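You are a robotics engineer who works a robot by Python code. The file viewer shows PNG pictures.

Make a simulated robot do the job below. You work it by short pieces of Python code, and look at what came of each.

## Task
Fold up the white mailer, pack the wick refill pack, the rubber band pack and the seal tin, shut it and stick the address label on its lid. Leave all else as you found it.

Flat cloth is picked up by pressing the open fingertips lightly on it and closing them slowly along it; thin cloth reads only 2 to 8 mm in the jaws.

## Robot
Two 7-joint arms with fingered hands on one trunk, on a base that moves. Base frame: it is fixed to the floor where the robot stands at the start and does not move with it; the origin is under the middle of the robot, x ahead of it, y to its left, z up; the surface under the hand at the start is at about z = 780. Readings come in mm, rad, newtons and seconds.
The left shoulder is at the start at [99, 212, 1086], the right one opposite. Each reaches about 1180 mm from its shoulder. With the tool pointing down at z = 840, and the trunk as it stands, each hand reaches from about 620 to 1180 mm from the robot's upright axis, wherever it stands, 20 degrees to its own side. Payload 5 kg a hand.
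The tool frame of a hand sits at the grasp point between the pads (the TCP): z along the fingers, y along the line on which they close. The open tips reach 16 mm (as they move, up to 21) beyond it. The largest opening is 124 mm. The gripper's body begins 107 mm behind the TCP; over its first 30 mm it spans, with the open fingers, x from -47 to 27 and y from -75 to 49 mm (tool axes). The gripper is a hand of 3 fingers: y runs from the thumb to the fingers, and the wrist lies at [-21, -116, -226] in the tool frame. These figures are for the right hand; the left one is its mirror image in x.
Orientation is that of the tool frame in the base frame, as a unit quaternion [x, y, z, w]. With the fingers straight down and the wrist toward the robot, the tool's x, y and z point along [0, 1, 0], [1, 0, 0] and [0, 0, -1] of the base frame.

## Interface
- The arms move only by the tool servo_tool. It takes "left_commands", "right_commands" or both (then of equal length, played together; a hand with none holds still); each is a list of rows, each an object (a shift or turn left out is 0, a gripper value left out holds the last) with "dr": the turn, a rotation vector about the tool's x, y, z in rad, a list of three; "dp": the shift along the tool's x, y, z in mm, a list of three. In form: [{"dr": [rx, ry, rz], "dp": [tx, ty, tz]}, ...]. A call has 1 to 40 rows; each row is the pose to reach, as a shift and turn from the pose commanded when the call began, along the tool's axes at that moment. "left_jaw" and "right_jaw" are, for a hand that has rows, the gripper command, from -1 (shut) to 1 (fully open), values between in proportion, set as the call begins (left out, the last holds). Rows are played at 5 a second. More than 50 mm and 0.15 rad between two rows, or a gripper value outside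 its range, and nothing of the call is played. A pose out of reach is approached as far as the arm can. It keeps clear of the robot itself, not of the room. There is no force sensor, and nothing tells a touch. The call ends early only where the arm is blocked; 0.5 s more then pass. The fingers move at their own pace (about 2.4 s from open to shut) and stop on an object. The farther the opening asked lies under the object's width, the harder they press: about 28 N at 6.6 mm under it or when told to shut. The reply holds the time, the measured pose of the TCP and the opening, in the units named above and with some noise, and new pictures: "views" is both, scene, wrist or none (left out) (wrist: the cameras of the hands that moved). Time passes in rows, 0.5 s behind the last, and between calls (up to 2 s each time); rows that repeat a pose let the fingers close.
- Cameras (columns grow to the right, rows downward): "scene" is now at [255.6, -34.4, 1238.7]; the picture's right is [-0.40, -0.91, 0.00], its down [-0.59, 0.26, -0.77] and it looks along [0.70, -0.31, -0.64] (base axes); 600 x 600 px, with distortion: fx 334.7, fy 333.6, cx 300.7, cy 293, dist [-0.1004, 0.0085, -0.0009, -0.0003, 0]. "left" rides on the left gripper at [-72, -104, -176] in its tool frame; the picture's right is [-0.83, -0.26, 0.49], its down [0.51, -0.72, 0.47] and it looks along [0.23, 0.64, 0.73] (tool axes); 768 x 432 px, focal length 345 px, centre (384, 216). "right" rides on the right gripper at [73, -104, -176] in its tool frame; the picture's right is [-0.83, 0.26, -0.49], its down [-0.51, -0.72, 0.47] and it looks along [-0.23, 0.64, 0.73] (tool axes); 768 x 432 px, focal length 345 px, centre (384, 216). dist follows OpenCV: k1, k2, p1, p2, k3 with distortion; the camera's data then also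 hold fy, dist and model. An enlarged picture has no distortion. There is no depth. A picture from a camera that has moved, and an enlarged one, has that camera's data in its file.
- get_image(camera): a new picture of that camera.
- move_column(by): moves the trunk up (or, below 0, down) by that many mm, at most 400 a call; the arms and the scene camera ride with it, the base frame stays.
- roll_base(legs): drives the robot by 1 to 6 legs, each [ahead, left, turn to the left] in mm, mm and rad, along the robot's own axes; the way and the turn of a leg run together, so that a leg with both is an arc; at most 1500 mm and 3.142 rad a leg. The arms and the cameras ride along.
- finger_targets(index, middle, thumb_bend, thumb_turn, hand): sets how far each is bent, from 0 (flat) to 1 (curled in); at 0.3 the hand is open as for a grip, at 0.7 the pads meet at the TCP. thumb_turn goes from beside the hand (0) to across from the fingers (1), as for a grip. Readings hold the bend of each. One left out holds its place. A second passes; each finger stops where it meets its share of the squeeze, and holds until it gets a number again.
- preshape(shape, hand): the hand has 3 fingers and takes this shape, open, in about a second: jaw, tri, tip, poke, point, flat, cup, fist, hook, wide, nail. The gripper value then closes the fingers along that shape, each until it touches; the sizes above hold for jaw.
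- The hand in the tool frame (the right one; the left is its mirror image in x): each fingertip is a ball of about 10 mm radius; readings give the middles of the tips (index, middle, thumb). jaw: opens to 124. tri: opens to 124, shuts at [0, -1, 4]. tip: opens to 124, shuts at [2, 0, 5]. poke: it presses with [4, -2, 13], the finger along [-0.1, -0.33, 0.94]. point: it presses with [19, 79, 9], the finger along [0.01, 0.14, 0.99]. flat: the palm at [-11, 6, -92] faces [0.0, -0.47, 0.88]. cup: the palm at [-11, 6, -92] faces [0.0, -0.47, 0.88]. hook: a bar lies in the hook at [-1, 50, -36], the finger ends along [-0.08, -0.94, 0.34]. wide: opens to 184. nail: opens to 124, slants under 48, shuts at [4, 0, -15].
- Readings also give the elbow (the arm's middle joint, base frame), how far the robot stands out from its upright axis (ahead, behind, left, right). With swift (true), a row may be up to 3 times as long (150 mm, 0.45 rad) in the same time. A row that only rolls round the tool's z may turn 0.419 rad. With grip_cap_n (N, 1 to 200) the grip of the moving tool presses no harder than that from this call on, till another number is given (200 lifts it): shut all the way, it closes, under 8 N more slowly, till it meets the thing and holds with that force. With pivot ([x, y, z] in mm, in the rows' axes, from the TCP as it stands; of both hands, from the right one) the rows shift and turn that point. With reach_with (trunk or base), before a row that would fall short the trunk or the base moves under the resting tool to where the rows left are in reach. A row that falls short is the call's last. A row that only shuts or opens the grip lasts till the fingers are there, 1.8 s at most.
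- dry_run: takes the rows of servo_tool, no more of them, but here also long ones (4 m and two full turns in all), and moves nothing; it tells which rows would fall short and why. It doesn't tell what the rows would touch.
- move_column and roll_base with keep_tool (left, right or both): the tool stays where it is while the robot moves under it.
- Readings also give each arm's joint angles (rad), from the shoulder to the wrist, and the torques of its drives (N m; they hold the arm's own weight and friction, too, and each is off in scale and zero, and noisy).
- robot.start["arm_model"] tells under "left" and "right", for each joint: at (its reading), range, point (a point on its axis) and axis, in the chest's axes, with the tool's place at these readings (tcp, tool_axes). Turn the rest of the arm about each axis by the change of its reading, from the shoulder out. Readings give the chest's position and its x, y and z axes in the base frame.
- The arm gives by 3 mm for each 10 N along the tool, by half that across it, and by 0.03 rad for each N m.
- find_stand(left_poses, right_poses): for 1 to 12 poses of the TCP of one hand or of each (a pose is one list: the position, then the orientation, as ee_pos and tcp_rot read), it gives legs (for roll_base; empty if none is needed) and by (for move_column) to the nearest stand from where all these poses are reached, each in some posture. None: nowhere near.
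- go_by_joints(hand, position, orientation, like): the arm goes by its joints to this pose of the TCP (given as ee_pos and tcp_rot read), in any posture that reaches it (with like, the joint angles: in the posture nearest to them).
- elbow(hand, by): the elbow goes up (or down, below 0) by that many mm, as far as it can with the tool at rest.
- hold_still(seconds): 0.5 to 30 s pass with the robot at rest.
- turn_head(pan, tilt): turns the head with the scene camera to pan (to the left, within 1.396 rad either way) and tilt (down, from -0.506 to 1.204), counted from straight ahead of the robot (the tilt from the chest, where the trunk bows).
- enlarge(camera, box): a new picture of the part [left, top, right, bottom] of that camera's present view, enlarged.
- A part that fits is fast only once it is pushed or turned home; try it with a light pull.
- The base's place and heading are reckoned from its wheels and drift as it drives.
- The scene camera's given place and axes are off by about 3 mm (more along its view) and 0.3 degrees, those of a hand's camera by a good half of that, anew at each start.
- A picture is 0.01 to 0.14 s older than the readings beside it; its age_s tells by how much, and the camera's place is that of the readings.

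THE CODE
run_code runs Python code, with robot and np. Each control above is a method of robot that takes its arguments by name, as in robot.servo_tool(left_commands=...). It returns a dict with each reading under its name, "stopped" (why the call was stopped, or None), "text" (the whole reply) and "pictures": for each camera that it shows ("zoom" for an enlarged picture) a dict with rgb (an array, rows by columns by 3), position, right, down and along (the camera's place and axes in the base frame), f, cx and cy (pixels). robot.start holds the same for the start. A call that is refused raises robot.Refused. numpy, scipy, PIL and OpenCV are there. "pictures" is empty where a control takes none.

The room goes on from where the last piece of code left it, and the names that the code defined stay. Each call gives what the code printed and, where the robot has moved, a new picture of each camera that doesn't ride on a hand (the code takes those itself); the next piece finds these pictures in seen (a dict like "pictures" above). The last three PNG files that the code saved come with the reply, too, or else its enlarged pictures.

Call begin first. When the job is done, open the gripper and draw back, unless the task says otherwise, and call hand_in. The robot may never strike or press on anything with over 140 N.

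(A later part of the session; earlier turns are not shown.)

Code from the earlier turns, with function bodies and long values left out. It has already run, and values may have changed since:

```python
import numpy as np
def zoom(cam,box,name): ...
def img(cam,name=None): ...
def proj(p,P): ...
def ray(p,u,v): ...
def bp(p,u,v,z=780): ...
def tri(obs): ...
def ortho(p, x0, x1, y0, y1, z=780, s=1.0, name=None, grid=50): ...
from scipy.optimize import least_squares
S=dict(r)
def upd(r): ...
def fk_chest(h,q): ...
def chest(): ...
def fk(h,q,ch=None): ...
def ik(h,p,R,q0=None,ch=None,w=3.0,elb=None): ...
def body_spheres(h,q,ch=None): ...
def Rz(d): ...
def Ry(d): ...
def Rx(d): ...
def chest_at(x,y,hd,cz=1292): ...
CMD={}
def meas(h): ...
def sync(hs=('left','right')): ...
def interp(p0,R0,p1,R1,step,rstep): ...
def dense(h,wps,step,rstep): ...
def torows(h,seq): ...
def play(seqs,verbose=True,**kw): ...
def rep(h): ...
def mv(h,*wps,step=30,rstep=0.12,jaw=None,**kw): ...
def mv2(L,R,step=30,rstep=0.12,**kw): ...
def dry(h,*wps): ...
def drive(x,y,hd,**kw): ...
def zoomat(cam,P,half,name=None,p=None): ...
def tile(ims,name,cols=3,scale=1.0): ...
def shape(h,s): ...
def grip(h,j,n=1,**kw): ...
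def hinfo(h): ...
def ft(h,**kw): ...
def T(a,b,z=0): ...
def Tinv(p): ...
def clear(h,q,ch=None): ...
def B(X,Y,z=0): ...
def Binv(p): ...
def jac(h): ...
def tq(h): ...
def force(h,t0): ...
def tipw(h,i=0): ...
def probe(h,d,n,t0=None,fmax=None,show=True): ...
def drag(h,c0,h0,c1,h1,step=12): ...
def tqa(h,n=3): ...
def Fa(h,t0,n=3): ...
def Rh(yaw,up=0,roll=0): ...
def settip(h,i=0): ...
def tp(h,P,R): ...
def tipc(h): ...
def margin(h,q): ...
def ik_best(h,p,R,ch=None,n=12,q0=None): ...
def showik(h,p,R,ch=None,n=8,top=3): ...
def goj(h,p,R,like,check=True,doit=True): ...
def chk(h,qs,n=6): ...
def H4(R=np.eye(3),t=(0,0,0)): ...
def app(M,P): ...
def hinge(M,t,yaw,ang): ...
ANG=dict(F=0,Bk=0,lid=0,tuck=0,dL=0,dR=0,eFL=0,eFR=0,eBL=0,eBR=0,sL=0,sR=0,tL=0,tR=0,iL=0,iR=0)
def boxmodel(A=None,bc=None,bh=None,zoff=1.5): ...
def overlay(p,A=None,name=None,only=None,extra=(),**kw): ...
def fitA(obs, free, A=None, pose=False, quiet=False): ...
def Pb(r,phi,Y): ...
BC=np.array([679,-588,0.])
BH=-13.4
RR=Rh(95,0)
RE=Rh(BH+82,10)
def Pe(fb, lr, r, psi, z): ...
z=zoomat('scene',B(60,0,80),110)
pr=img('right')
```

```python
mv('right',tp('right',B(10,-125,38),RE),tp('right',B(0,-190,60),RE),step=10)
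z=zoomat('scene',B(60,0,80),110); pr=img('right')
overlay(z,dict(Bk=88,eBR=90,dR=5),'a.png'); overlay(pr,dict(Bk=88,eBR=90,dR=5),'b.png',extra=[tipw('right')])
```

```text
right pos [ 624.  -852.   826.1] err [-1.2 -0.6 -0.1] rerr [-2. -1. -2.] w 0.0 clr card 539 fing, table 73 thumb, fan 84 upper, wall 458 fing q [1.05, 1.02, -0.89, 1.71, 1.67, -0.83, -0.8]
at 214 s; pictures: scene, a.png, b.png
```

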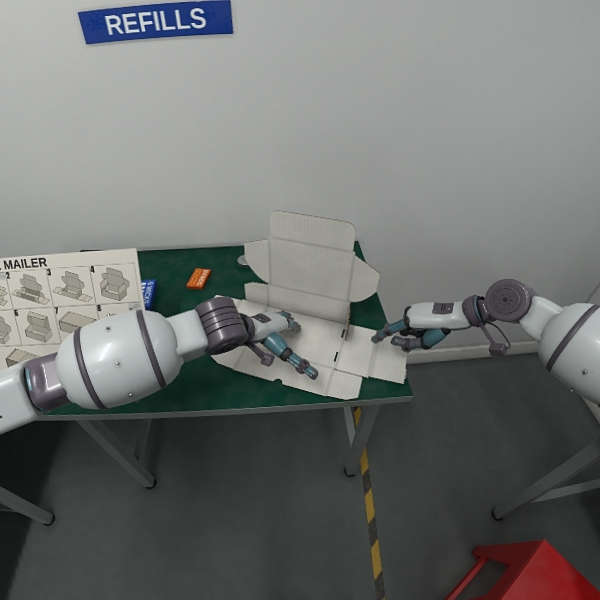

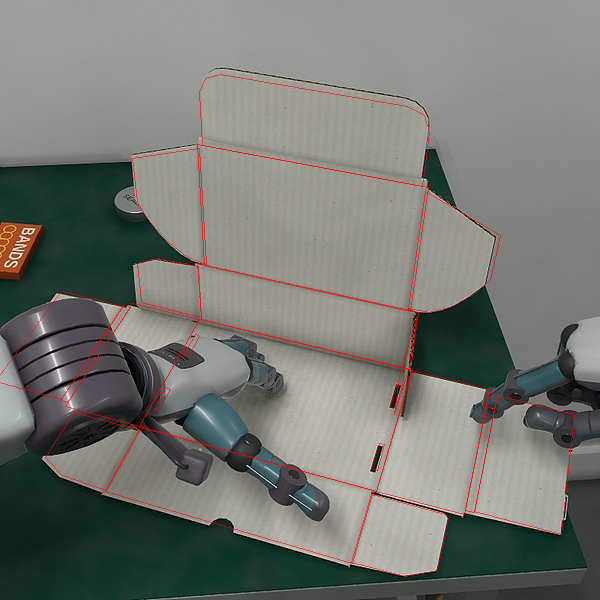

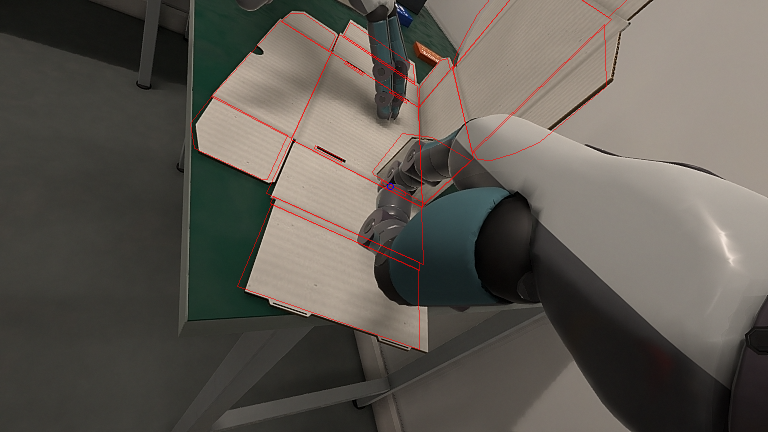

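```python
ANG.update(Bk=86,eBR=87,dR=8,lid=0)
mv('left',CMD['left'][0]+[0,0,40],step=15)
mv('left',CMD['left'][0]+[-40,30,120])
mv('left',([560,-440,1130],Rh(-10)))
RP=Rh(92,5)
wps=[tp('right',B(60,-230,90),Rh(75,5)),tp('right',B(135,-200,70),Rh(85,5)),tp('right',B(125,-80,35),RP),tp('right',B(110,45,28),RP)]
dry('right',*wps)
mv('right',*wps,step=20)
z=zoomat('scene',B(0,0,60),120); pr=img('right')
overlay(z,None,'a.png'); overlay(pr,None,'b.png',extra=[tipw('right')])
```

```text
left pos [ 604.6 -531.3  816.6] err [-1.  -0.  -0.3] rerr [ 1. -2.  3.] w 180.1 clr card 158 fore, table 74 thumb, fan 779 cam, wall 403 fing q [1.3, 0.75, -1.26, 1.9, 0.68, -1.03, 0.68]
left pos [ 564.8 -501.5  936. ] err [-0.8 -0.2 -0.9] rerr [ 1. -2.  3.] w 180.2 clr card 212 palm, table 194 thumb, fan 805 cam, wall 437 fing q [1.41, 0.88, -1.19, 2.11, 0.84, -1.17, 0.7]
left pos [ 560.7 -438.7 1130.7] err [0.7 1.3 0.7] rerr [-0. -3.  3.] w 180.2 clr card 234 fing, table 362 upper, fan 869 cam, wall 427 fing q [1.66, 0.95, -1.02, 2.18, 1.08, -1.5, 0.86]
every row is in reach
right fingertips at the last pose, as now bent (base frame): [[797.0, -570.0, 808.0], [833.0, -660.0, 870.0], [794.0, -613.0, 836.0]]
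right pos [ 819.5 -646.3  800.6] err [ 0.8  0.3 -0.3] rerr [ 1.  1. -7.] w 0.0 clr card 392 fing, table 52 thumb, fan 371 upper, wall 221 wrist q [1.49, 0.28, -1.03, 0.69, 1.7, -1.23, -1.37]
at 224 s; pictures: scene, a.png, b.png
```

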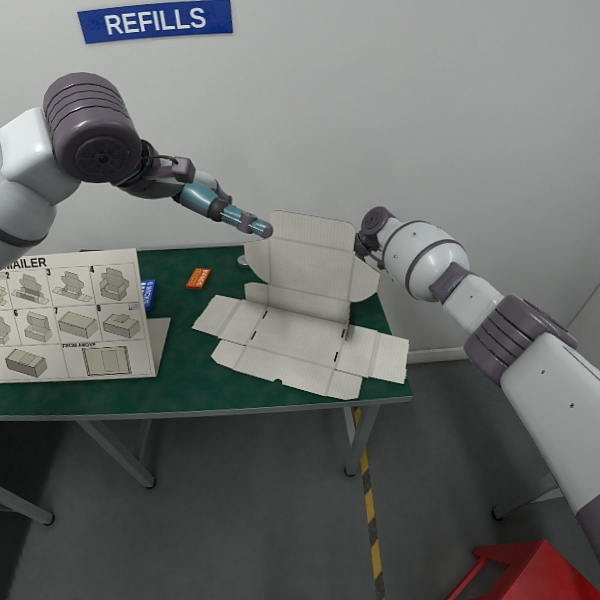

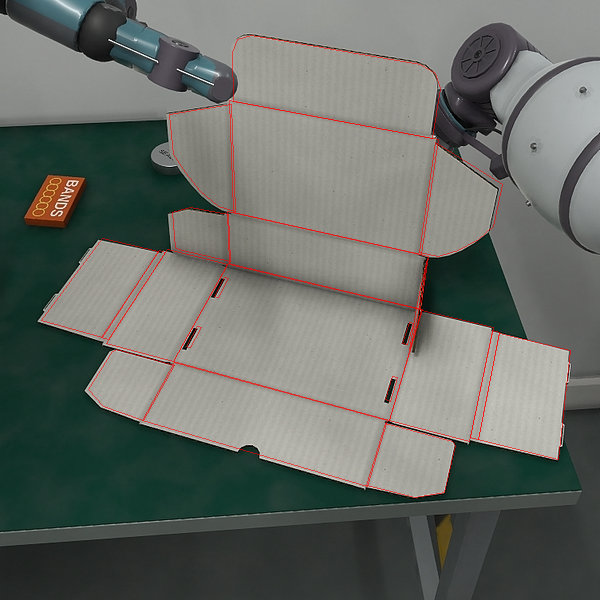

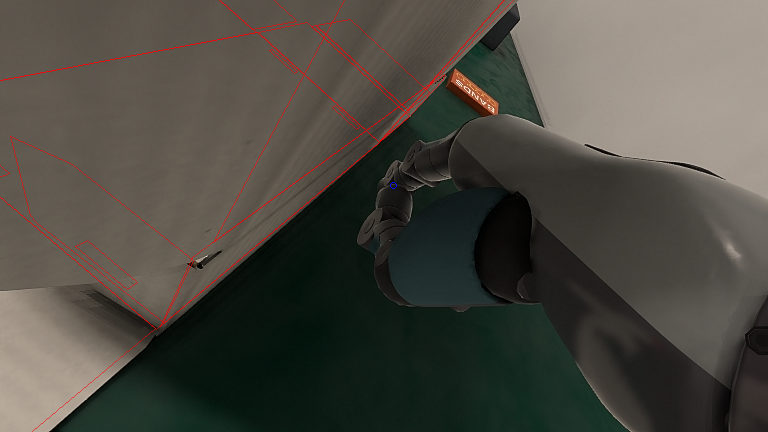

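```python
wps=[tp('right',B(90,48,28),Rh(104,0)),tp('right',B(60,44,28),Rh(110,0)),tp('right',B(35,38,28),Rh(112,0))]
dry('right',*wps)
mv('right',*wps,step=7,rstep=0.06)
z=zoomat('scene',B(-30,0,40),120); pr=img('right')
overlay(z,None,'a.png'); overlay(pr,None,'b.png',extra=[tipw('right')])
```

```text
every row is in reach
right fingertips at the last pose, as now bent (base frame): [[722.0, -559.0, 807.0], [785.0, -626.0, 877.0], [734.0, -598.0, 839.0]]
right pos [ 768.3 -624.7  807. ] err [-0.9 -0.7 -0.7] rerr [ 5.  5. -2.] w 0.0 clr card 335 fing, table 64 thumb, fan 385 upper, wall 229 fore q [1.5, 0.25, -1.08, 0.77, 1.65, -1.43, -1.52]
at 227 s; pictures: scene, a.png, b.png
```

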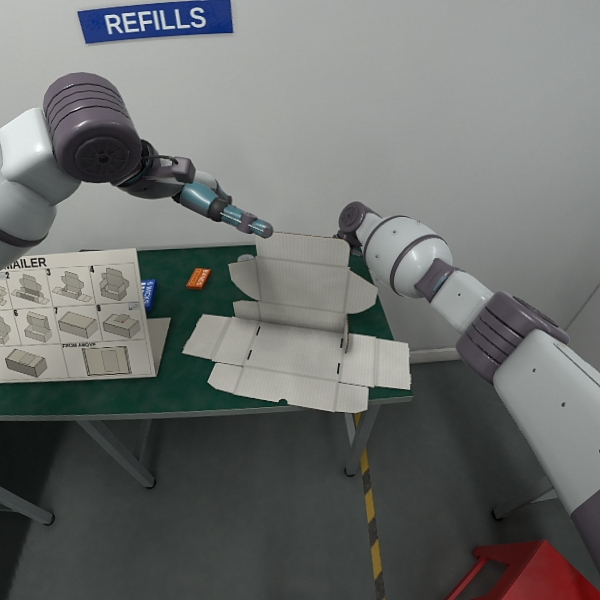

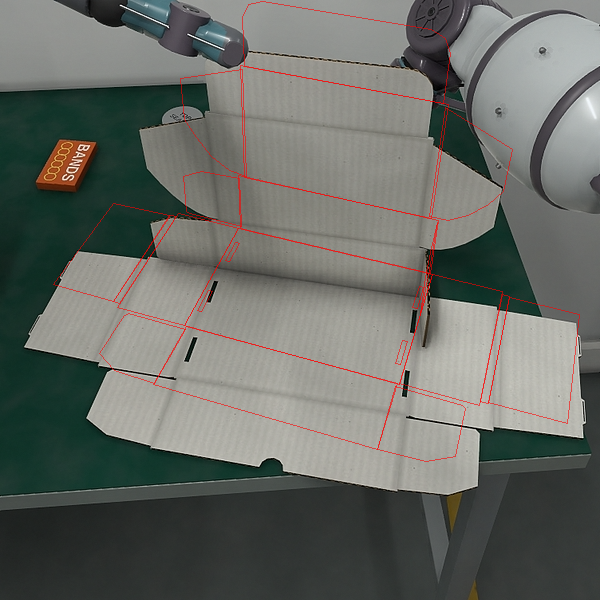

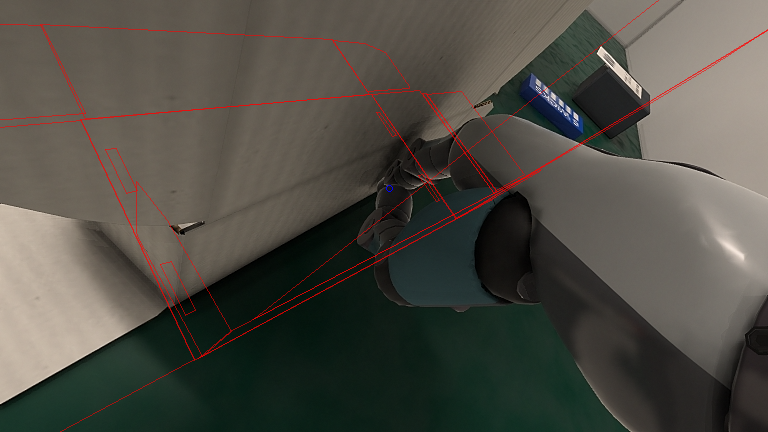

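```python
from scipy.ndimage import map_coordinates, gaussian_filter
from matplotlib.path import Path as MPath
```

```text
Traceback (most recent call last):
  File "code48", line 3, in <module>
    from matplotlib.path import Path as MPath
ModuleNotFoundError: No module named 'matplotlib'
at 227 s; pictures: none, as the robot has not moved
```

```python
from scipy.ndimage import map_coordinates, gaussian_filter
def inpoly(q,poly):
    x,y=q[:,0][:,None],q[:,1][:,None]; a=poly; b=np.roll(poly,-1,0)
    c=((a[:,1]>y)!=(b[:,1]>y))&(x<(b[:,0]-a[:,0])*(y-a[:,1])/(b[:,1]-a[:,1]+1e-12)+a[:,0])
    return c.sum(1)%2==1
EDG={'front':[1],'eFL':[0,2,3,4],'eFR':[0,2,3,4],'eBL':[2,3,4],'eBR':[2,3,4],'tuck':[0,3,6],'dL':[2,3,4,5],'dR':[2,3,4,5],'sL':[0,2],'sR':[0,2],'iL':[0,1,2],'iR':[0,1,2],'slot0':[0,1,2,3],'slot1':[0,1,2,3],'slot2':[0,1,2,3],'slot3':[0,1,2,3]}
def autofit(pics,free=(),A=None,pose=True,ranges=(14,8,4,3),edg=None,commit=True,bc=None,bh=None):
    global BC,BH
    edg=edg or EDG
    A={**ANG,**(A or {})}; free=list(free); bc=BC if bc is None else bc; bh=BH if bh is None else bh
    x=np.array([A[k] for k in free]+([bc[0],bc[1],bh] if pose else []),float)
    def model(x): return boxmodel({**A,**dict(zip(free,x))},**(dict(bc=x[-3:-1],bh=x[-1]) if pose else dict(bc=bc,bh=bh)))
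    G=[gaussian_filter(p['rgb'][...,0].astype(float),0.8) for p in pics]
    P,F=model(x); samp=[]
    for n,es in edg.items():
        for e in es:
            L=np.linalg.norm(P[n][(e+1)%len(P[n])]-P[n][e]); m=max(1,int(L/7))
            for s in (np.arange(m)+0.5)/m: samp.append((n,e,s))
    def pts(P): 
        a=np.array([P[n][e] for n,e,s in samp]); b=np.array([P[n][(e+1)%len(P[n])] for n,e,s in samp]); s=np.array([t[2] for t in samp])[:,None]
        return a*(1-s)+b*s,(b-a)/np.linalg.norm(b-a,axis=1)[:,None]
    names=np.array([t[0] for t in samp])
    for rg in ranges:
        P,F=model(x); X,D=pts(P); data=[]
        for p,g in zip(pics,G):
            vis=np.ones(len(X),bool)
            for n,M in F.items():
                if n.startswith('slot') or n=='base': continue
                Mi=np.linalg.inv(M); c=app(Mi,p['position']); Xl=app(Mi,X)
                t=c[2]/(c[2]-Xl[:,2]+1e-9); hit=c+(Xl-c)*t[:,None]
                vis&=~((t>0)&(t<0.99)&(names!=n)&inpoly(hit[:,:2],app(Mi,P[n])[:,:2]))
            uv=proj(p,X); d=proj(p,X+D)-uv; nn=np.stack([-d[:,1],d[:,0]],1); nn/=np.linalg.norm(nn,axis=1)[:,None]+1e-9
            Hh,W=g.shape; vis&=(uv[:,0]>rg)&(uv[:,0]<W-rg)&(uv[:,1]>rg)&(uv[:,1]<Hh-rg)
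            ts=np.arange(-rg,rg+0.01,0.5); Q=uv[:,None]+nn[:,None]*ts[None,:,None]
            I=map_coordinates(g,[Q[...,1],Q[...,0]],order=1); gr=np.abs(np.gradient(I,axis=1))*2*(1-0.3*np.abs(ts)/rg)
            k=gr.argmax(1); ok=vis&(gr.max(1)>7); data.append((p,ok,Q[np.arange(len(k)),k],nn))
        x0=x.copy()
        def f(x):
            X,_=pts(model(x)[0]); return np.concatenate([((proj(p,X[ok])-q[ok])*nn[ok]).sum(1) for p,ok,q,nn in data]+[0.05*(x-x0)])
        s=least_squares(f,x,loss='cauchy',f_scale=max(1,rg/4),max_nfev=15); x=s.x
    a={k:round(float(v),1) for k,v in zip(free,x)}
    print('fit',a,x[-3:] if pose else '','n',len(s.fun),'med %.2f'%np.median(np.abs(s.fun)))
    if commit:
        ANG.update(A); ANG.update(a)
        if pose: BC=np.array([x[-3],x[-2],0]); BH=float(x[-1])
        else: BC=np.array([bc[0],bc[1],0]); BH=bh
    return a,x
_,ps_=fitA([(z,'front',2,397,490),(z,'front',1,151,448),(z,'iR',1,583,438),(z,'iL',2,25,347)],[],pose=True)
autofit([z],['Bk','lid','dR','dL','tuck'],bc=ps_[:2],bh=ps_[2])
overlay(z,None,'a.png'); print(Tinv(BC),Binv(tipw('right')),ANG)
```

```text
{} [ 630.2 -584.1   -5.9] res [ 0.  0.  0. -1. -1.  0.  0.  1.]
fit {'Bk': 93.0, 'lid': -1.6, 'dR': 15.8, 'dL': 1.0, 'tuck': -0.6} [ 630.8 -583.9   -5.9] n 348 med 0.92
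[ 150.1  253.  -780. ] [87.6 32.7 27.5] {'F': 0, 'Bk': 93.0, 'lid': -1.6, 'tuck': -0.6, 'dL': 1.0, 'dR': 15.8, 'eFL': 0, 'eFR': 0, 'eBL': 0, 'eBR': 87, 'sL': 0, 'sR': 0, 'tL': 0, 'tR': 0, 'iL': 0, 'iR': 0}
at 227 s; pictures: a.png
```

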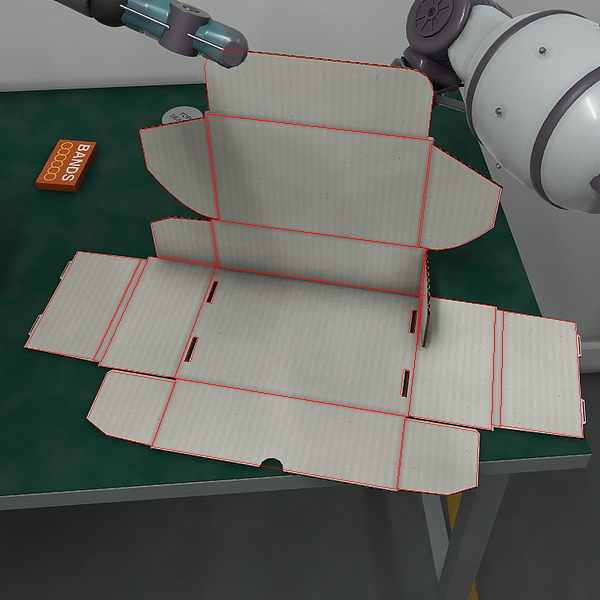

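```python
p1=B(95,52,28); 
wps=[tp('right',B(97,35,28),Rh(112,0)),tp('right',p1,Rh(114,0)),tp('right',p1+Rz(3)@[-40,0,0],Rh(119,0)),tp('right',p1+Rz(5)@[-76,0,0],Rh(124,0))]
dry('right',*wps)
mv('right',*wps,step=7,rstep=0.06)
mv('right',CMD['right'][0]+[20,0,10])
z=zoomat('scene',B(-70,0,40),125)
BC=BC+Rz(5)@[-58,0,0]; BH=5
autofit([z],['Bk'],ranges=(30,20,12,6,3,3))
overlay(z,None,'a.png'); print(Tinv(BC),Binv(tipw('right')))
```

```text
every row is in reach
right fingertips at the last pose, as now bent (base frame): [[656.0, -549.0, 807.0], [731.0, -601.0, 877.0], [675.0, -584.0, 839.0]]
right pos [ 714.4 -601.8  806.4] err [-0.3  0.4 -1.3] rerr [ 1. -4. -1.] w 0.0 clr card 294 fing, table 63 thumb, fan 367 upper, wall 260 fore q [1.47, 0.28, -1.11, 0.95, 1.66, -1.49, -1.56]
right pos [ 736.5 -601.2  817.1] err [ 1.8  1.  -0.6] rerr [ 3. -3.  1.] w 119.2 clr card 301 fing, table 74 thumb, fan 389 upper, wall 238 fore q [1.5, 0.24, -1.1, 0.84, 1.66, -1.52, -1.61]
fit {'Bk': 91.2} [ 570.  -592.6    4.4] n 341 med 0.95
[  88.7  254.3 -780. ] [111.6  36.1  36.9]
at 232 s; pictures: scene, a.png
```

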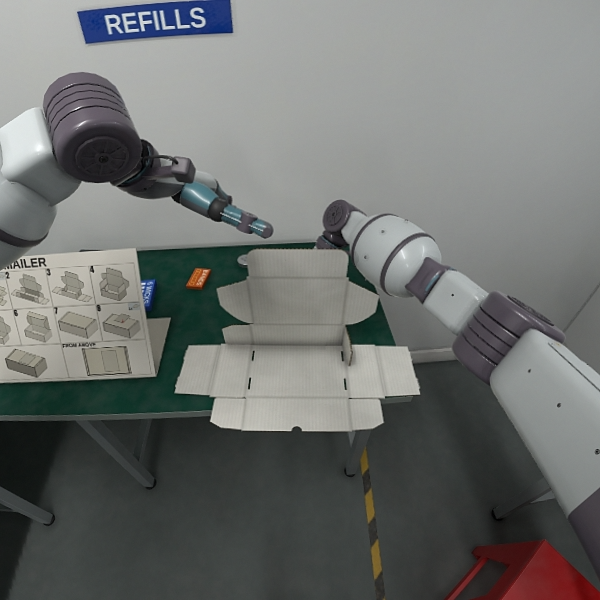

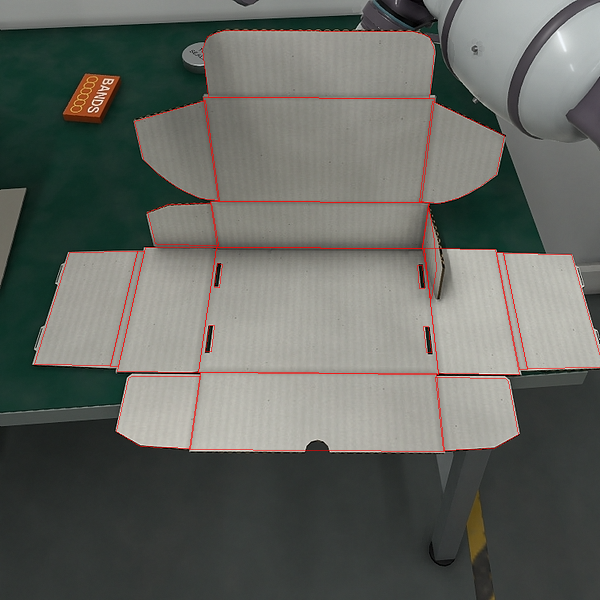

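```python
mv('right',tp('right',B(135,-120,70),Rh(110,0)),tp('right',B(120,-240,110),Rh(85,0)),tp('right',B(-40,-240,120),Rh(50,5)),step=25)
shape('left','jaw'); grip('left',-0.5,8); hinfo('left')
RL=Rh(BH-50)
for P in (B(15,45,120),B(15,45,15)):
    q,e=ik('left',P,RL,w=1); print(np.round(q,2),e,clear('left',q))
RF=Rh(20,22)
for P in (B(-175,-40,20),B(-125,-40,-25),B(-55,-40,55)):
    q,e=ik('right',*tp('right',P,RF),w=1); print(np.round(q,2),e,clear('right',q),fk('right',q)[0][[3,5]])
```

```text
right pos [ 514.9 -906.4  891.4] err [ 1.2  0.6 -1.5] rerr [-2.  1. -3.] w 119.2 clr card 595 fing, table 144 thumb, fan 115 upper, wall 562 fing q [0.98, 1.38, -0.91, 2.14, 1.31, -0.66, -0.09]
jaw 32.4 [0.6, 0.6, 0.59, 1.0] [[-7.9, 24.6, 5.4], [14.4, 24.6, 5.0], [0.2, -26.7, 2.5]]
[ 1.4  0.8 -1.2  2.   1.  -1.   0.2] 0.00465566530493263 card 179 fore, table 158 thumb, fan 780 fing, wall 441 fing
[ 1.3  0.8 -1.3  1.9  0.9 -0.9  0.2] 0.005471366968258212 card 144 fore, table 53 thumb, fan 792 fing, wall 441 fing
[-0.2  0.3 -0.4  2.4 -0.2 -0.8  0.3] 0.014985448521957738 card 423 fing, table 3 thumb, fan 497 fore, wall 719 fing [[ -209.6 -1005.3   880. ]
 [  164.6  -774.7   936.3]]
[-0.1  0.3 -0.3  2.3 -0.2 -0.7  0.3] 0.014749501824899005 card 398 fing, table -41 thumb, fan 491 fore, wall 669 fing [[-166.4 -994.7  856.8]
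 [ 214.5 -770.8  891.3]]
[ 0.3  0.6 -0.6  2.3 -0.1 -1.   0.6] 0.013175394128828566 card 392 fing, table 22 upper, fan 338 upper, wall 599 fing [[    8.2 -1096.3   868. ]
 [  284.2  -765.4   971.3]]
at 241 s; pictures: scene
```

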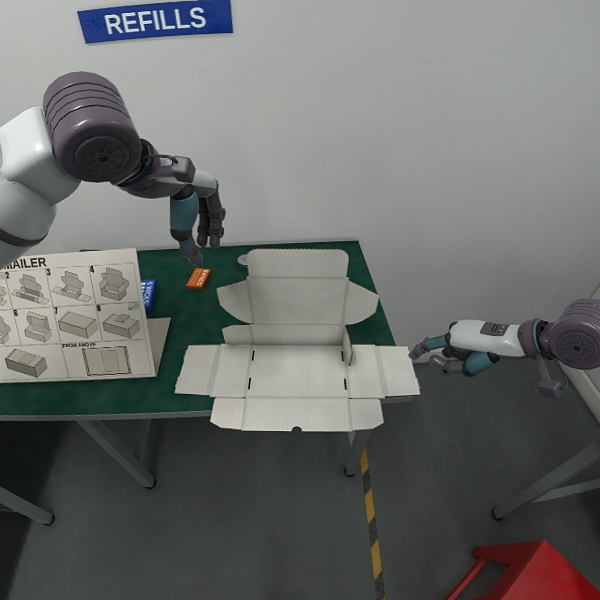

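```python
mv('left',(B(-10,60,200),RL),(B(15,45,35),RL)); t0L=tqa('left',2)
mv('left',B(15,45,19),step=8)
probe('left',[0,0,-2.5],6,t0=t0L,fmax=11)
RF=Rh(48,24)
mv('right',tp('right',B(-175,-90,60),RF)); print(S['right_elbow'])
mv('right',tp('right',B(-175,-75,-45),RF),step=20); print(S['right_elbow'])
mv('right',tp('right',B(-125,-45,-50),RF),step=15); print(S['right_elbow'],Tinv(tipw('right')))
z=zoomat('scene',B(-50,0,0),125); pr=img('right')
overlay(z,None,'a.png'); overlay(pr,None,'b.png',extra=[tipw('right')])
```

```text
left pos [ 582.4 -546.3  816.4] err [0.9 0.3 1.4] rerr [-3.  1.  4.] w 32.6 clr card 149 fore, table 74 thumb, fan 790 fing, wall 438 fing q [1.3, 0.77, -1.24, 1.88, 0.96, -0.92, 0.2]
left pos [ 582.6 -544.7  799.3] err [1.1 1.9 0.3] rerr [-3.  3.  4.] w 32.6 clr card 144 fore, table 57 thumb, fan 794 fing, wall 438 fing q [1.28, 0.76, -1.25, 1.86, 0.94, -0.9, 0.19]
[ 581.5 -546.6  796.5] [1.1 1.5 2.5] F [ 0.4 -0.2  3.8] tips z [793.6 793.9 796.5] 33.0
[ 581.5 -546.6  794. ] [1.9 1.2 5.1] F [ 1.1 -0.2  7.7] tips z [793.7 794.  795.1] 29.1
[ 581.5 -546.6  791.5] [2.1 1.  7.5] F [-1.3  0.5 15.5] tips z [793.7 793.9 795.1] 29.1
right pos [ 369.5 -763.1  807.2] err [ 0.1 -1.4 -0.8] rerr [-0. -0. -3.] w 119.2 clr card 487 fing, table 36 thumb, fan 154 upper, wall 704 fing q [0.29, 1.2, -0.71, 2.38, 0.02, -0.39, 0.78]
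[45.2, -1291.1, 1084.3]
right pos [ 368.4 -745.8  702.5] err [ 0.1  1.  -0.5] rerr [-0. -0. -3.] w 119.2 clr card 458 fing, table -67 thumb, fan 195 upper, wall 703 fing q [0.26, 1.02, -0.76, 2.17, -0.07, -0.29, 0.7]
[19.8, -1251.4, 1010.8]
right pos [ 414.3 -713.   699.6] err [-1.5  0.   1.6] rerr [ 1. -4. -6.] w 119.2 clr card 416 fing, table -71 thumb, fan 181 upper, wall 652 fing q [0.43, 0.95, -0.87, 2.1, 0.02, -0.34, 0.65]
[63.4, -1229.1, 985.6] [-41.1 218.7 -49.3]
at 253 s; pictures: scene, a.png, b.png
```

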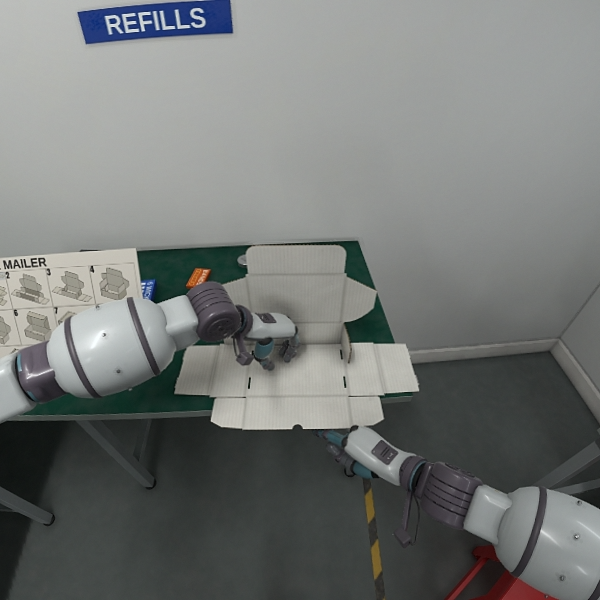

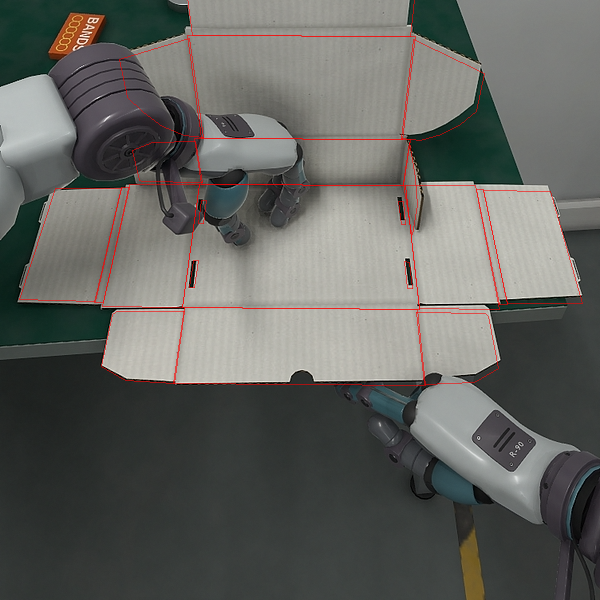

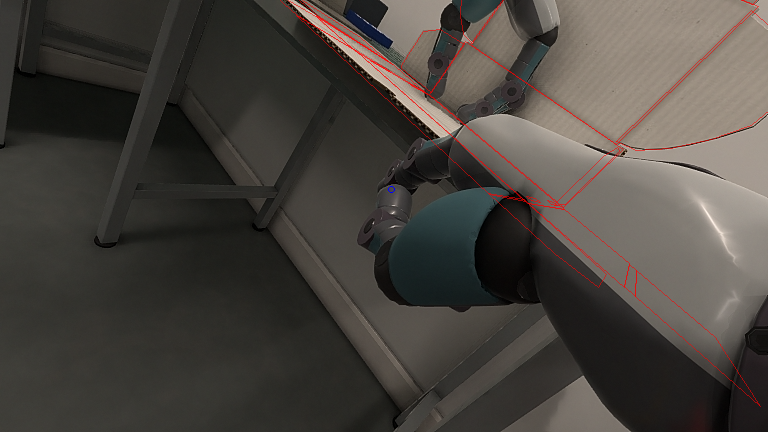

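```python
def Pf(r,phi,Y): return B(-75.5-r*np.cos(np.radians(phi)),Y,1.5+r*np.sin(np.radians(phi)))
wps=[tp('right',B(-128,-42,-20),Rh(42,24)),tp('right',Pf(54,5,-38),Rh(36,24)),tp('right',Pf(55,25,-35),Rh(30,22)),tp('right',Pf(56,45,-35),Rh(26,20))]+[tp('right',Pf(58,ph,-35),Rh(24,20)) for ph in (65,85,100,113)]
dry('right',*wps)
mv('right',*wps,step=7,rstep=0.05); print(Binv(tipw('right')))
z=zoomat('scene',B(-20,0,30),110); pr=img('right')
i1=overlay(z,dict(F=125)); i2=overlay(pr,dict(F=125))
mv('right',*[tp('right',Pf(60,ph,-35),Rh(24,20)) for ph in (90,70,55)],step=8)
z=zoomat('scene',B(-20,0,30),110); pr=img('right')
autofit([z],['F','Bk'],A=dict(F=89),ranges=(8,5,3))
tile([i1,overlay(z)],'a.png',2); tile([i2,overlay(pr)],'b.png',2)
```

```text
every row is in reach
right fingertips at the last pose, as now bent (base frame): [[520.0, -633.0, 834.0], [437.0, -705.0, 870.0], [473.0, -649.0, 850.0]]
right pos [ 459.6 -680.4  810.5] err [-1.6 -1.2  2.5] rerr [-4. -2.  7.] w 0.0 clr card 390 fing, table 45 thumb, fan 258 upper, wall 594 fing q [0.43, 0.69, -0.7, 2.32, -0.06, -1.01, 0.72]
[-53.7 -35.7  59.1]
right pos [ 403.4 -684.3  803.7] err [-0.9 -0.7 -0. ] rerr [-1.  1.  3.] w 119.0 clr card 404 fing, table 40 thumb, fan 275 upper, wall 649 fing q [0.31, 0.72, -0.7, 2.4, -0.17, -1.02, 0.77]
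fit {'F': 77.9, 'Bk': 88.9} [ 572.7 -591.9    5.7] n 250 med 0.52
at 262 s; pictures: scene, a.png, b.png
```

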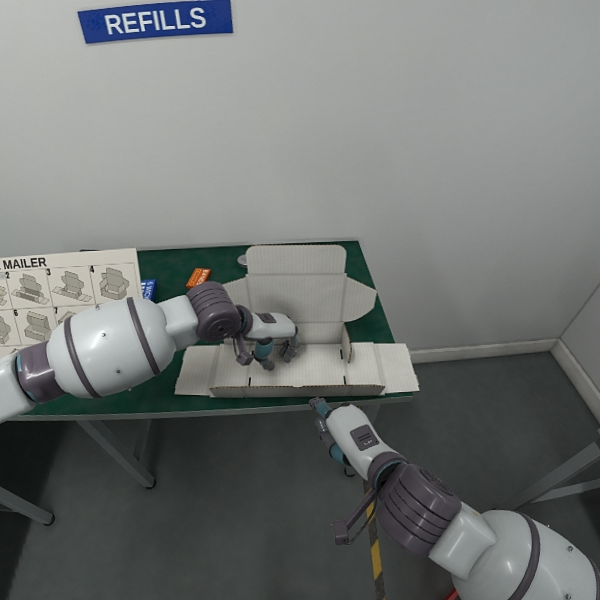

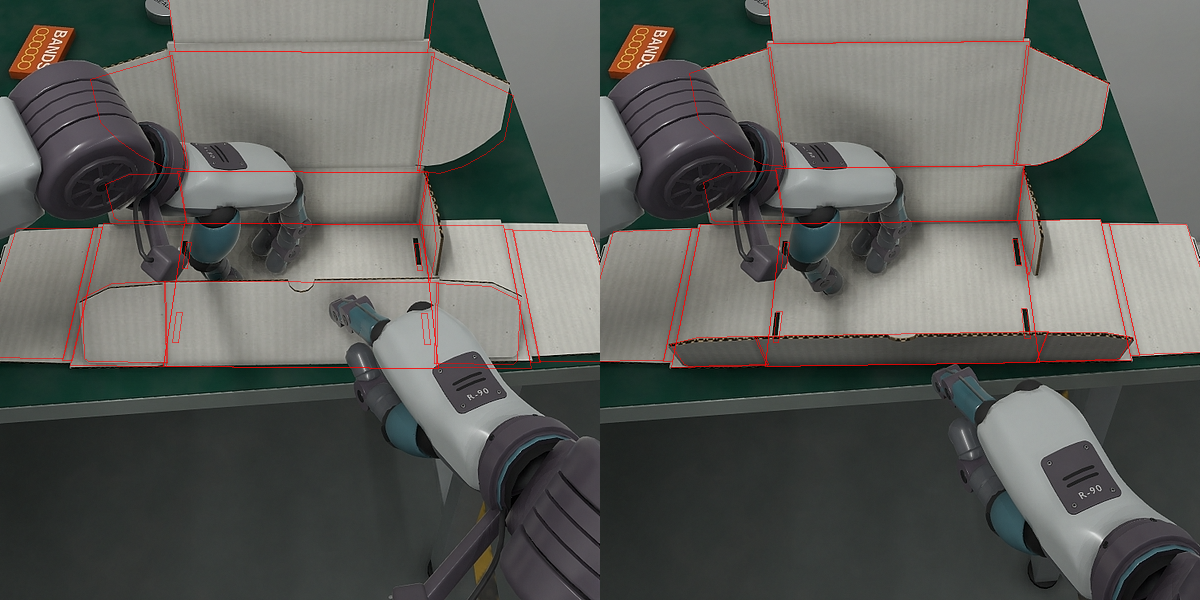

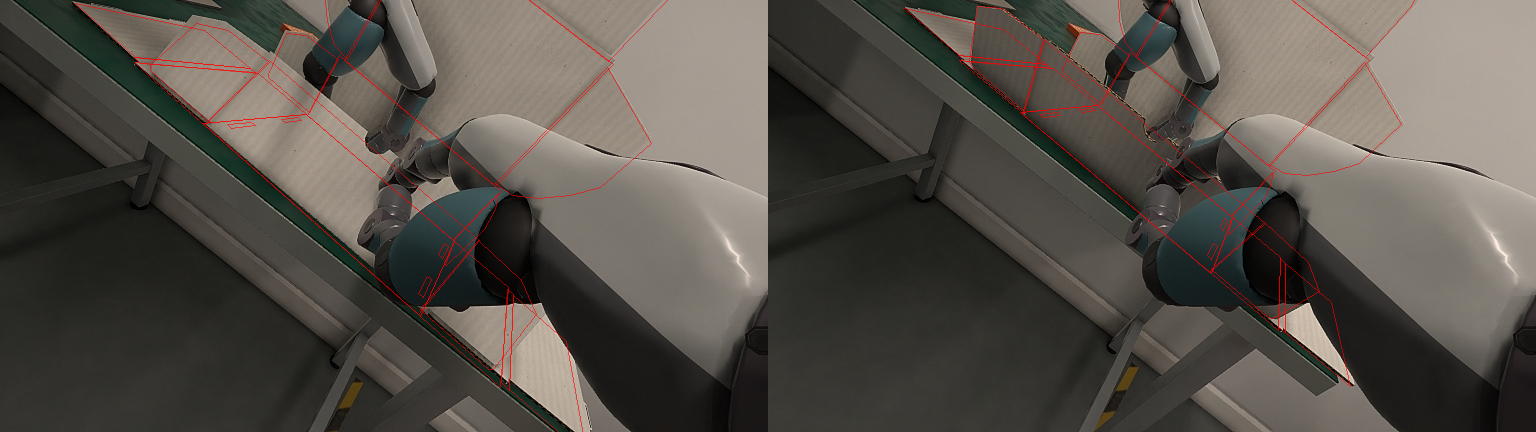

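```python
def anchor(h,P,R,z0=19,fmax=11,via=()):
    mv(h,*via,(P+[0,0,35],R),verbose=False); t0=tqa(h,2)
    mv(h,P+[0,0,z0],step=8,verbose=False)
    probe(h,[0,0,-2.5],7,t0=t0,fmax=fmax,show=False); print('anchor',h,force(h,t0),clear(h,S[h+'_joint angles'])); return t0
mv('left',CMD['left'][0]+[0,0,25],step=10)
RL=Rh(BH-78)
t0L=anchor('left',B(16,30,0),RL,fmax=13)
RF=Rh(24,18)
mv('right',*[tp('right',Pf(58,ph,-25),RF) for ph in (70,90,105,116,125)],step=7); print(Binv(tipw('right')))
z=zoomat('scene',B(-20,0,30),110); i1=overlay(z,dict(F=134))
mv('right',*[tp('right',Pf(60,ph,-25),RF) for ph in (100,80,58)],step=8)
z=zoomat('scene',B(-20,0,30),110); pr=img('right')
autofit([z],['F','Bk'],A=dict(F=89),ranges=(8,5,3))
tile([i1,overlay(z)],'a.png',2)
```

```text
left pos [ 583.3 -546.7  816.5] err [ 1.8 -0.1  0. ] rerr [-1.  2.  4.] w 30.1 clr card 151 fore, table 76 thumb, fan 790 fing, wall 439 fing q [1.31, 0.77, -1.25, 1.88, 0.96, -0.92, 0.21]
anchor left [-0.8  2.3 16.6] card 114 fore, table 57 thumb, fan 764 fing, wall 437 wrist
right pos [ 470.4 -666.4  806.4] err [-3.1  2.6  1.7] rerr [ 6. -4.  7.] w 0.1 clr card 376 fing, table 44 thumb, fan 263 upper, wall 579 fing q [0.48, 0.66, -0.71, 2.29, -0.01, -1.05, 0.7]
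[-44.5 -22.2  51.5]
right pos [ 409.1 -675.4  806.1] err [ 0.4  0.  -1.9] rerr [5. 2. 3.] w 0.1 clr card 393 fing, table 46 thumb, fan 275 upper, wall 641 fing q [0.36, 0.7, -0.72, 2.4, -0.12, -1.08, 0.74]
fit {'F': 90.7, 'Bk': 89.0} [ 572.6 -591.9    5.7] n 241 med 0.52
at 274 s; pictures: scene, a.png
```

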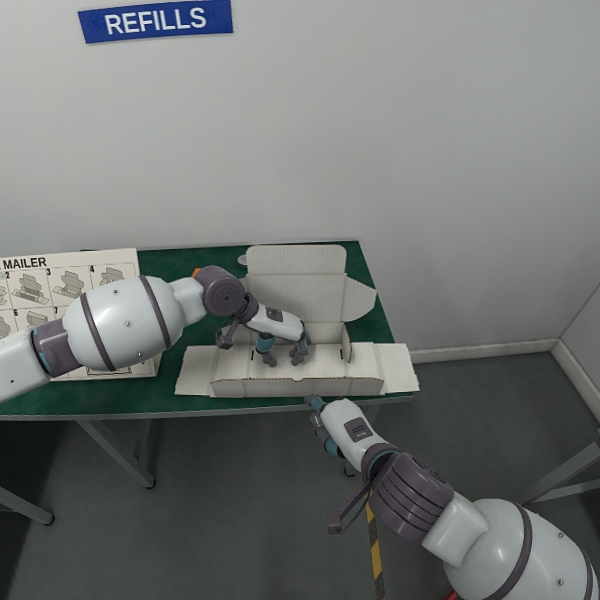

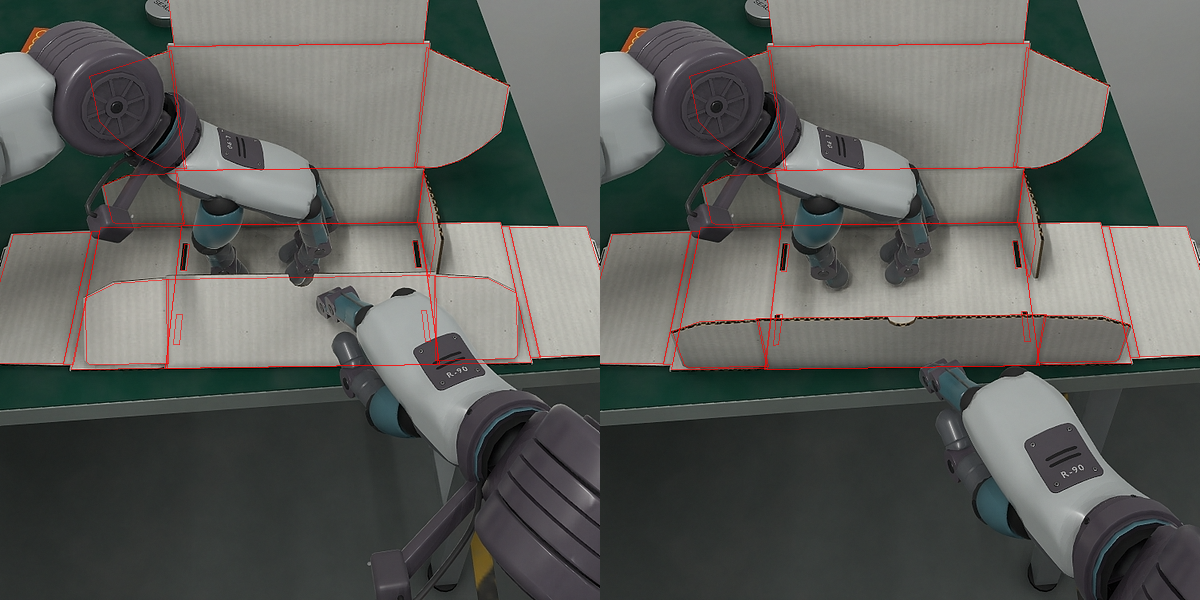

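```python
RE=Rh(BH+42,8)
wps=[tp('right',B(-115,-165,45),RE)]+[tp('right',Pe(-1,-1,55,ps,40),RE) for ps in (-15,0,20,40,60,80,100,118)]
dry('right',*wps)
mv('right',wps[0],step=20); mv('right',*wps[1:],step=8)
z=zoomat('scene',B(-20,0,30),110); i1=overlay(z,dict(eFR=130))
mv('right',tp('right',B(-30,-120,40),RE),tp('right',B(-45,-165,60),RE),step=10)
z=zoomat('scene',B(-20,0,30),110); pr=img('right')
autofit([z],['F','Bk','eFR','eBR'],A=dict(eFR=89),ranges=(8,5,3))
tile([i1,overlay(z)],'a.png',2)
```

```text
every row is in reach
right fingertips at the last pose, as now bent (base frame): [[554.0, -682.0, 819.0], [515.0, -774.0, 876.0], [521.0, -711.0, 845.0]]
right pos [ 435.9 -838.7  813.7] err [-1.3 -1.  -0.2] rerr [-3. -1. -1.] w 0.1 clr card 528 fing, table 63 thumb, fan 117 upper, wall 631 fing q [0.61, 1.28, -0.78, 2.27, 0.77, -0.6, 0.29]
right pos [ 516.8 -751.5  808.9] err [-0.2 -1.   0. ] rerr [ 1. -2. -3.] w 119.1 clr card 437 fing, table 59 thumb, fan 110 upper, wall 538 fing q [0.81, 0.98, -0.84, 2.13, 0.77, -0.82, 0.23]
right pos [ 506.9 -831.9  828.1] err [ 0.1 -1.1 -0.8] rerr [-3. -3. -1.] w 119.1 clr card 517 fing, table 78 thumb, fan 97 upper, wall 562 fing q [0.77, 1.18, -0.8, 2.16, 0.94, -0.68, 0.14]
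fit {'F': 93.1, 'Bk': 89.1, 'eFR': 84.7, 'eBR': 82.5} [ 572.8 -591.6    5.8] n 190 med 0.49
at 284 s; pictures: scene, a.png
```

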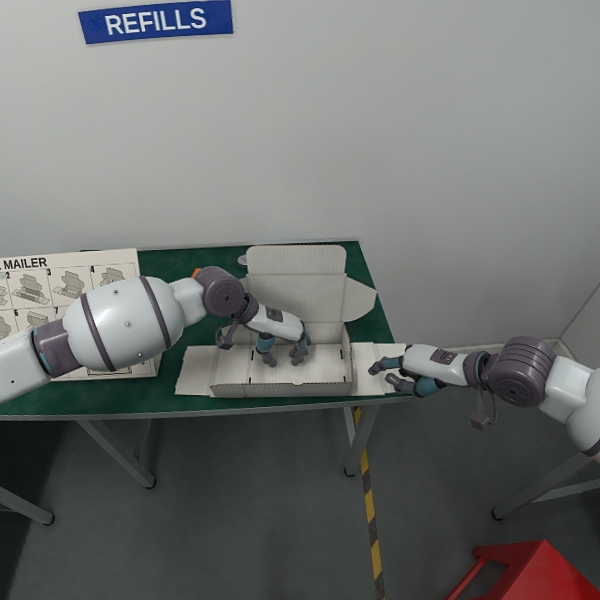

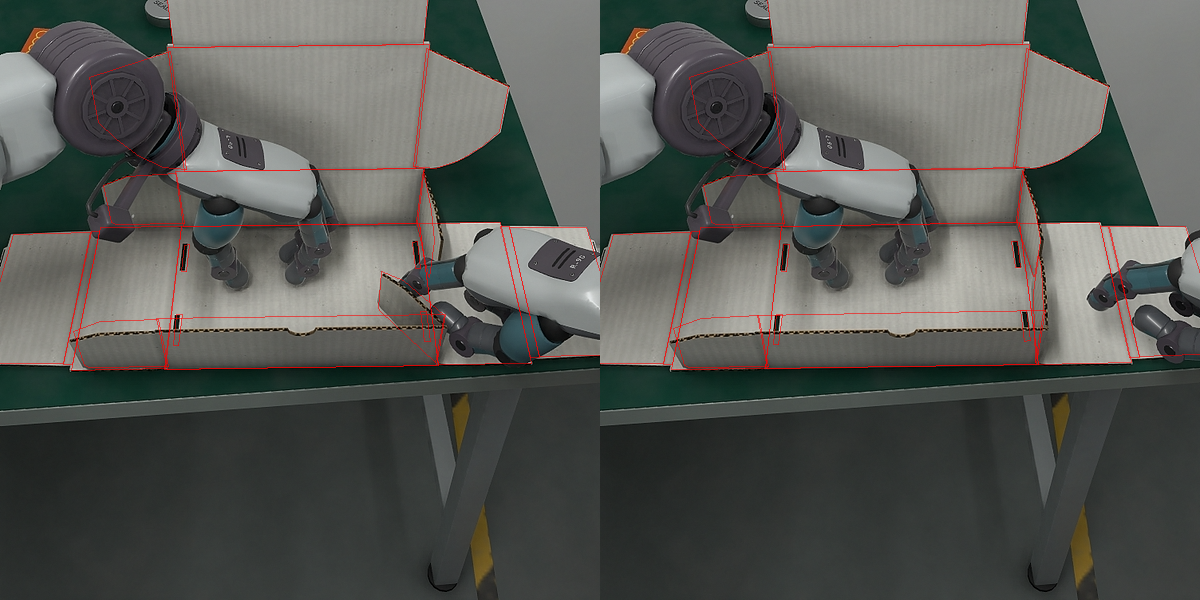

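```python
autofit([z],['F','Bk','eFR','eBR'],A=dict(F=81,eFR=89),ranges=(6,4,3))
upd(robot.hold_still(seconds=5))
z=zoomat('scene',B(-20,-40,30),70); pr=img('right'); pl=img('left')
autofit([z],['F','eFR','eBR'],ranges=(6,4,3),pose=False)
overlay(z,None,'a.png'); tile([overlay(pl),overlay(pr)],'b.png',2)
```

```text
fit {'F': 82.3, 'Bk': 89.0, 'eFR': 87.0, 'eBR': 82.2} [ 572.8 -591.3    5.8] n 239 med 0.50
fit {'F': 82.2, 'eFR': 87.1, 'eBR': 82.0}  n 125 med 0.53
at 289 s; pictures: scene, a.png, b.png
```

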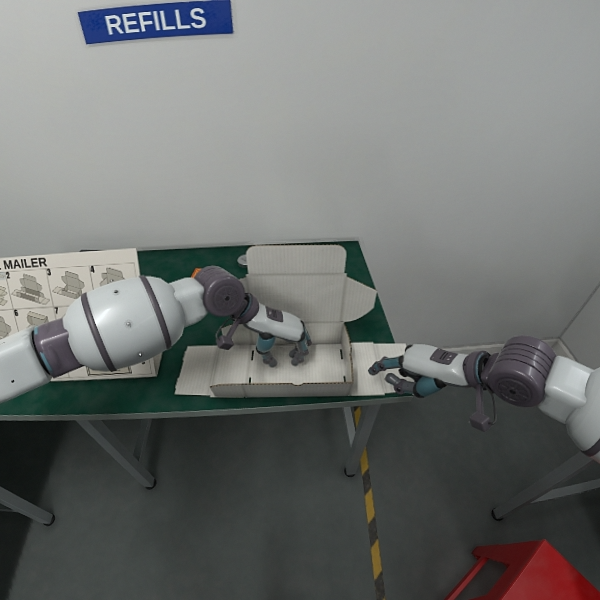

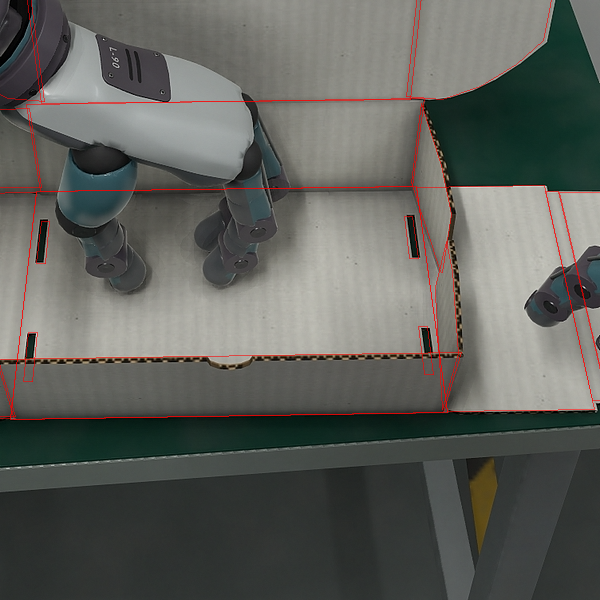

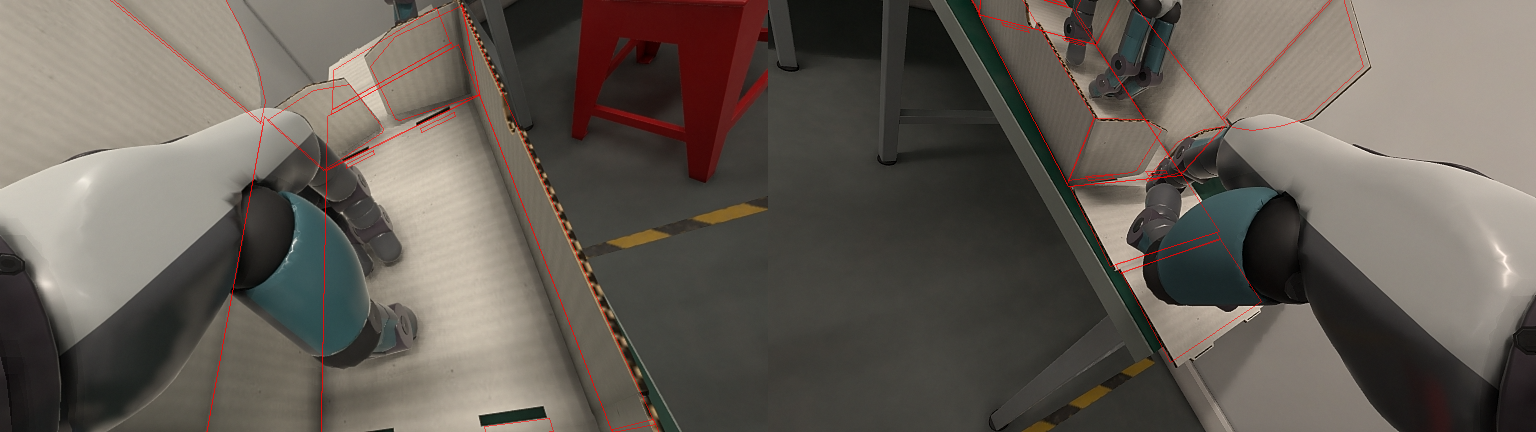

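```python
old=(BC.copy(),BH)
autofit([pl],[],ranges=(12,8,4,3),commit=False); autofit([pr],[],ranges=(12,8,4,3),commit=False)
mv('right',tp('right',B(-70,-190,95),RE),tp('right',B(-130,-150,70),Rh(35,12)),tp('right',Pf(60,60,-70),Rh(28,15)),step=20)
mv('right',*[tp('right',Pf(60,ph,-70),Rh(28,15)) for ph in (75,84)],step=5)
mv('right',tp('right',Pf(60,55,-70),Rh(28,15)),step=8)
z=zoomat('scene',B(-20,-40,30),100)
autofit([z],['F','eFR','eBR'],A=dict(F=88),ranges=(6,4,3))
overlay(z,None,'a.png')
print(Tinv(B(-60,-275)),Tinv(B(0,-275)),Tinv(B(60,-275)))
RS=Rh(BH+50,22)
for P in (B(-20,-300,-30),B(-20,-268,-30),B(-10,-200,60),B(0,-130,130)):
    q,e=ik('right',*tp('right',P,RS),w=1); print(np.round(q,2),e,clear('right',q),fk('right',q)[0][3])
```

```text
fit {} [ 574.5 -601.     6.6] n 123 med 1.07
fit {} [ 575.3 -595.2    6. ] n 144 med 0.93
right pos [ 417.4 -724.1  813.1] err [-0.3  0.1  0.1] rerr [-3.  2. -1.] w 119.1 clr card 435 fing, table 55 thumb, fan 191 upper, wall 636 fing q [0.44, 0.89, -0.72, 2.41, 0.07, -1.01, 0.77]
right pos [ 439.6 -723.2  820.1] err [-1.7 -1.4 -0.6] rerr [-1.  1.  1.] w 119.1 clr card 430 fing, table 62 thumb, fan 182 upper, wall 612 fing q [0.5, 0.88, -0.73, 2.38, 0.12, -1.01, 0.76]
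right pos [ 412.5 -724.5  809.8] err [-0.8  0.2 -0.4] rerr [-1. -1. -1.] w 119.1 clr card 435 fing, table 53 thumb, fan 193 upper, wall 639 fing q [0.42, 0.89, -0.73, 2.41, 0.05, -1.0, 0.78]
fit {'F': 91.1, 'eFR': 87.6, 'eBR': 83.0} [ 572.7 -592.     5.8] n 214 med 0.52
[ 14.4 -16.2   0. ] [ 74.3 -20.    0. ] [134.1 -23.8   0. ]
[ 1.   1.3 -1.2  1.7 -0.4  0.4  1.3] 0.016901232375539213 card 655 fing, table -46 thumb, fan 68 fore, wall 548 fing [  143.  -1294.   1140.5]
[ 1.   1.2 -1.3  1.7 -0.4  0.3  1.3] 0.01886491019745531 card 623 fing, table -46 thumb, fan 85 fore, wall 546 fing [  155.7 -1289.9  1141.4]
[ 0.4  0.8 -0.2  1.9  1.4 -0.8 -0.8] 0.021153461388480434 card 561 fing, table 43 thumb, fan 176 fore, wall 531 fing [   58.6 -1200.1   953.2]
[ 0.6  1.  -0.5  2.   1.3 -0.7 -0.4] 0.021358975865489307 card 499 fing, table 113 thumb, fan 123 upper, wall 517 fing [  128.6 -1242.9  1027.5]
at 295 s; pictures: scene, a.png
```

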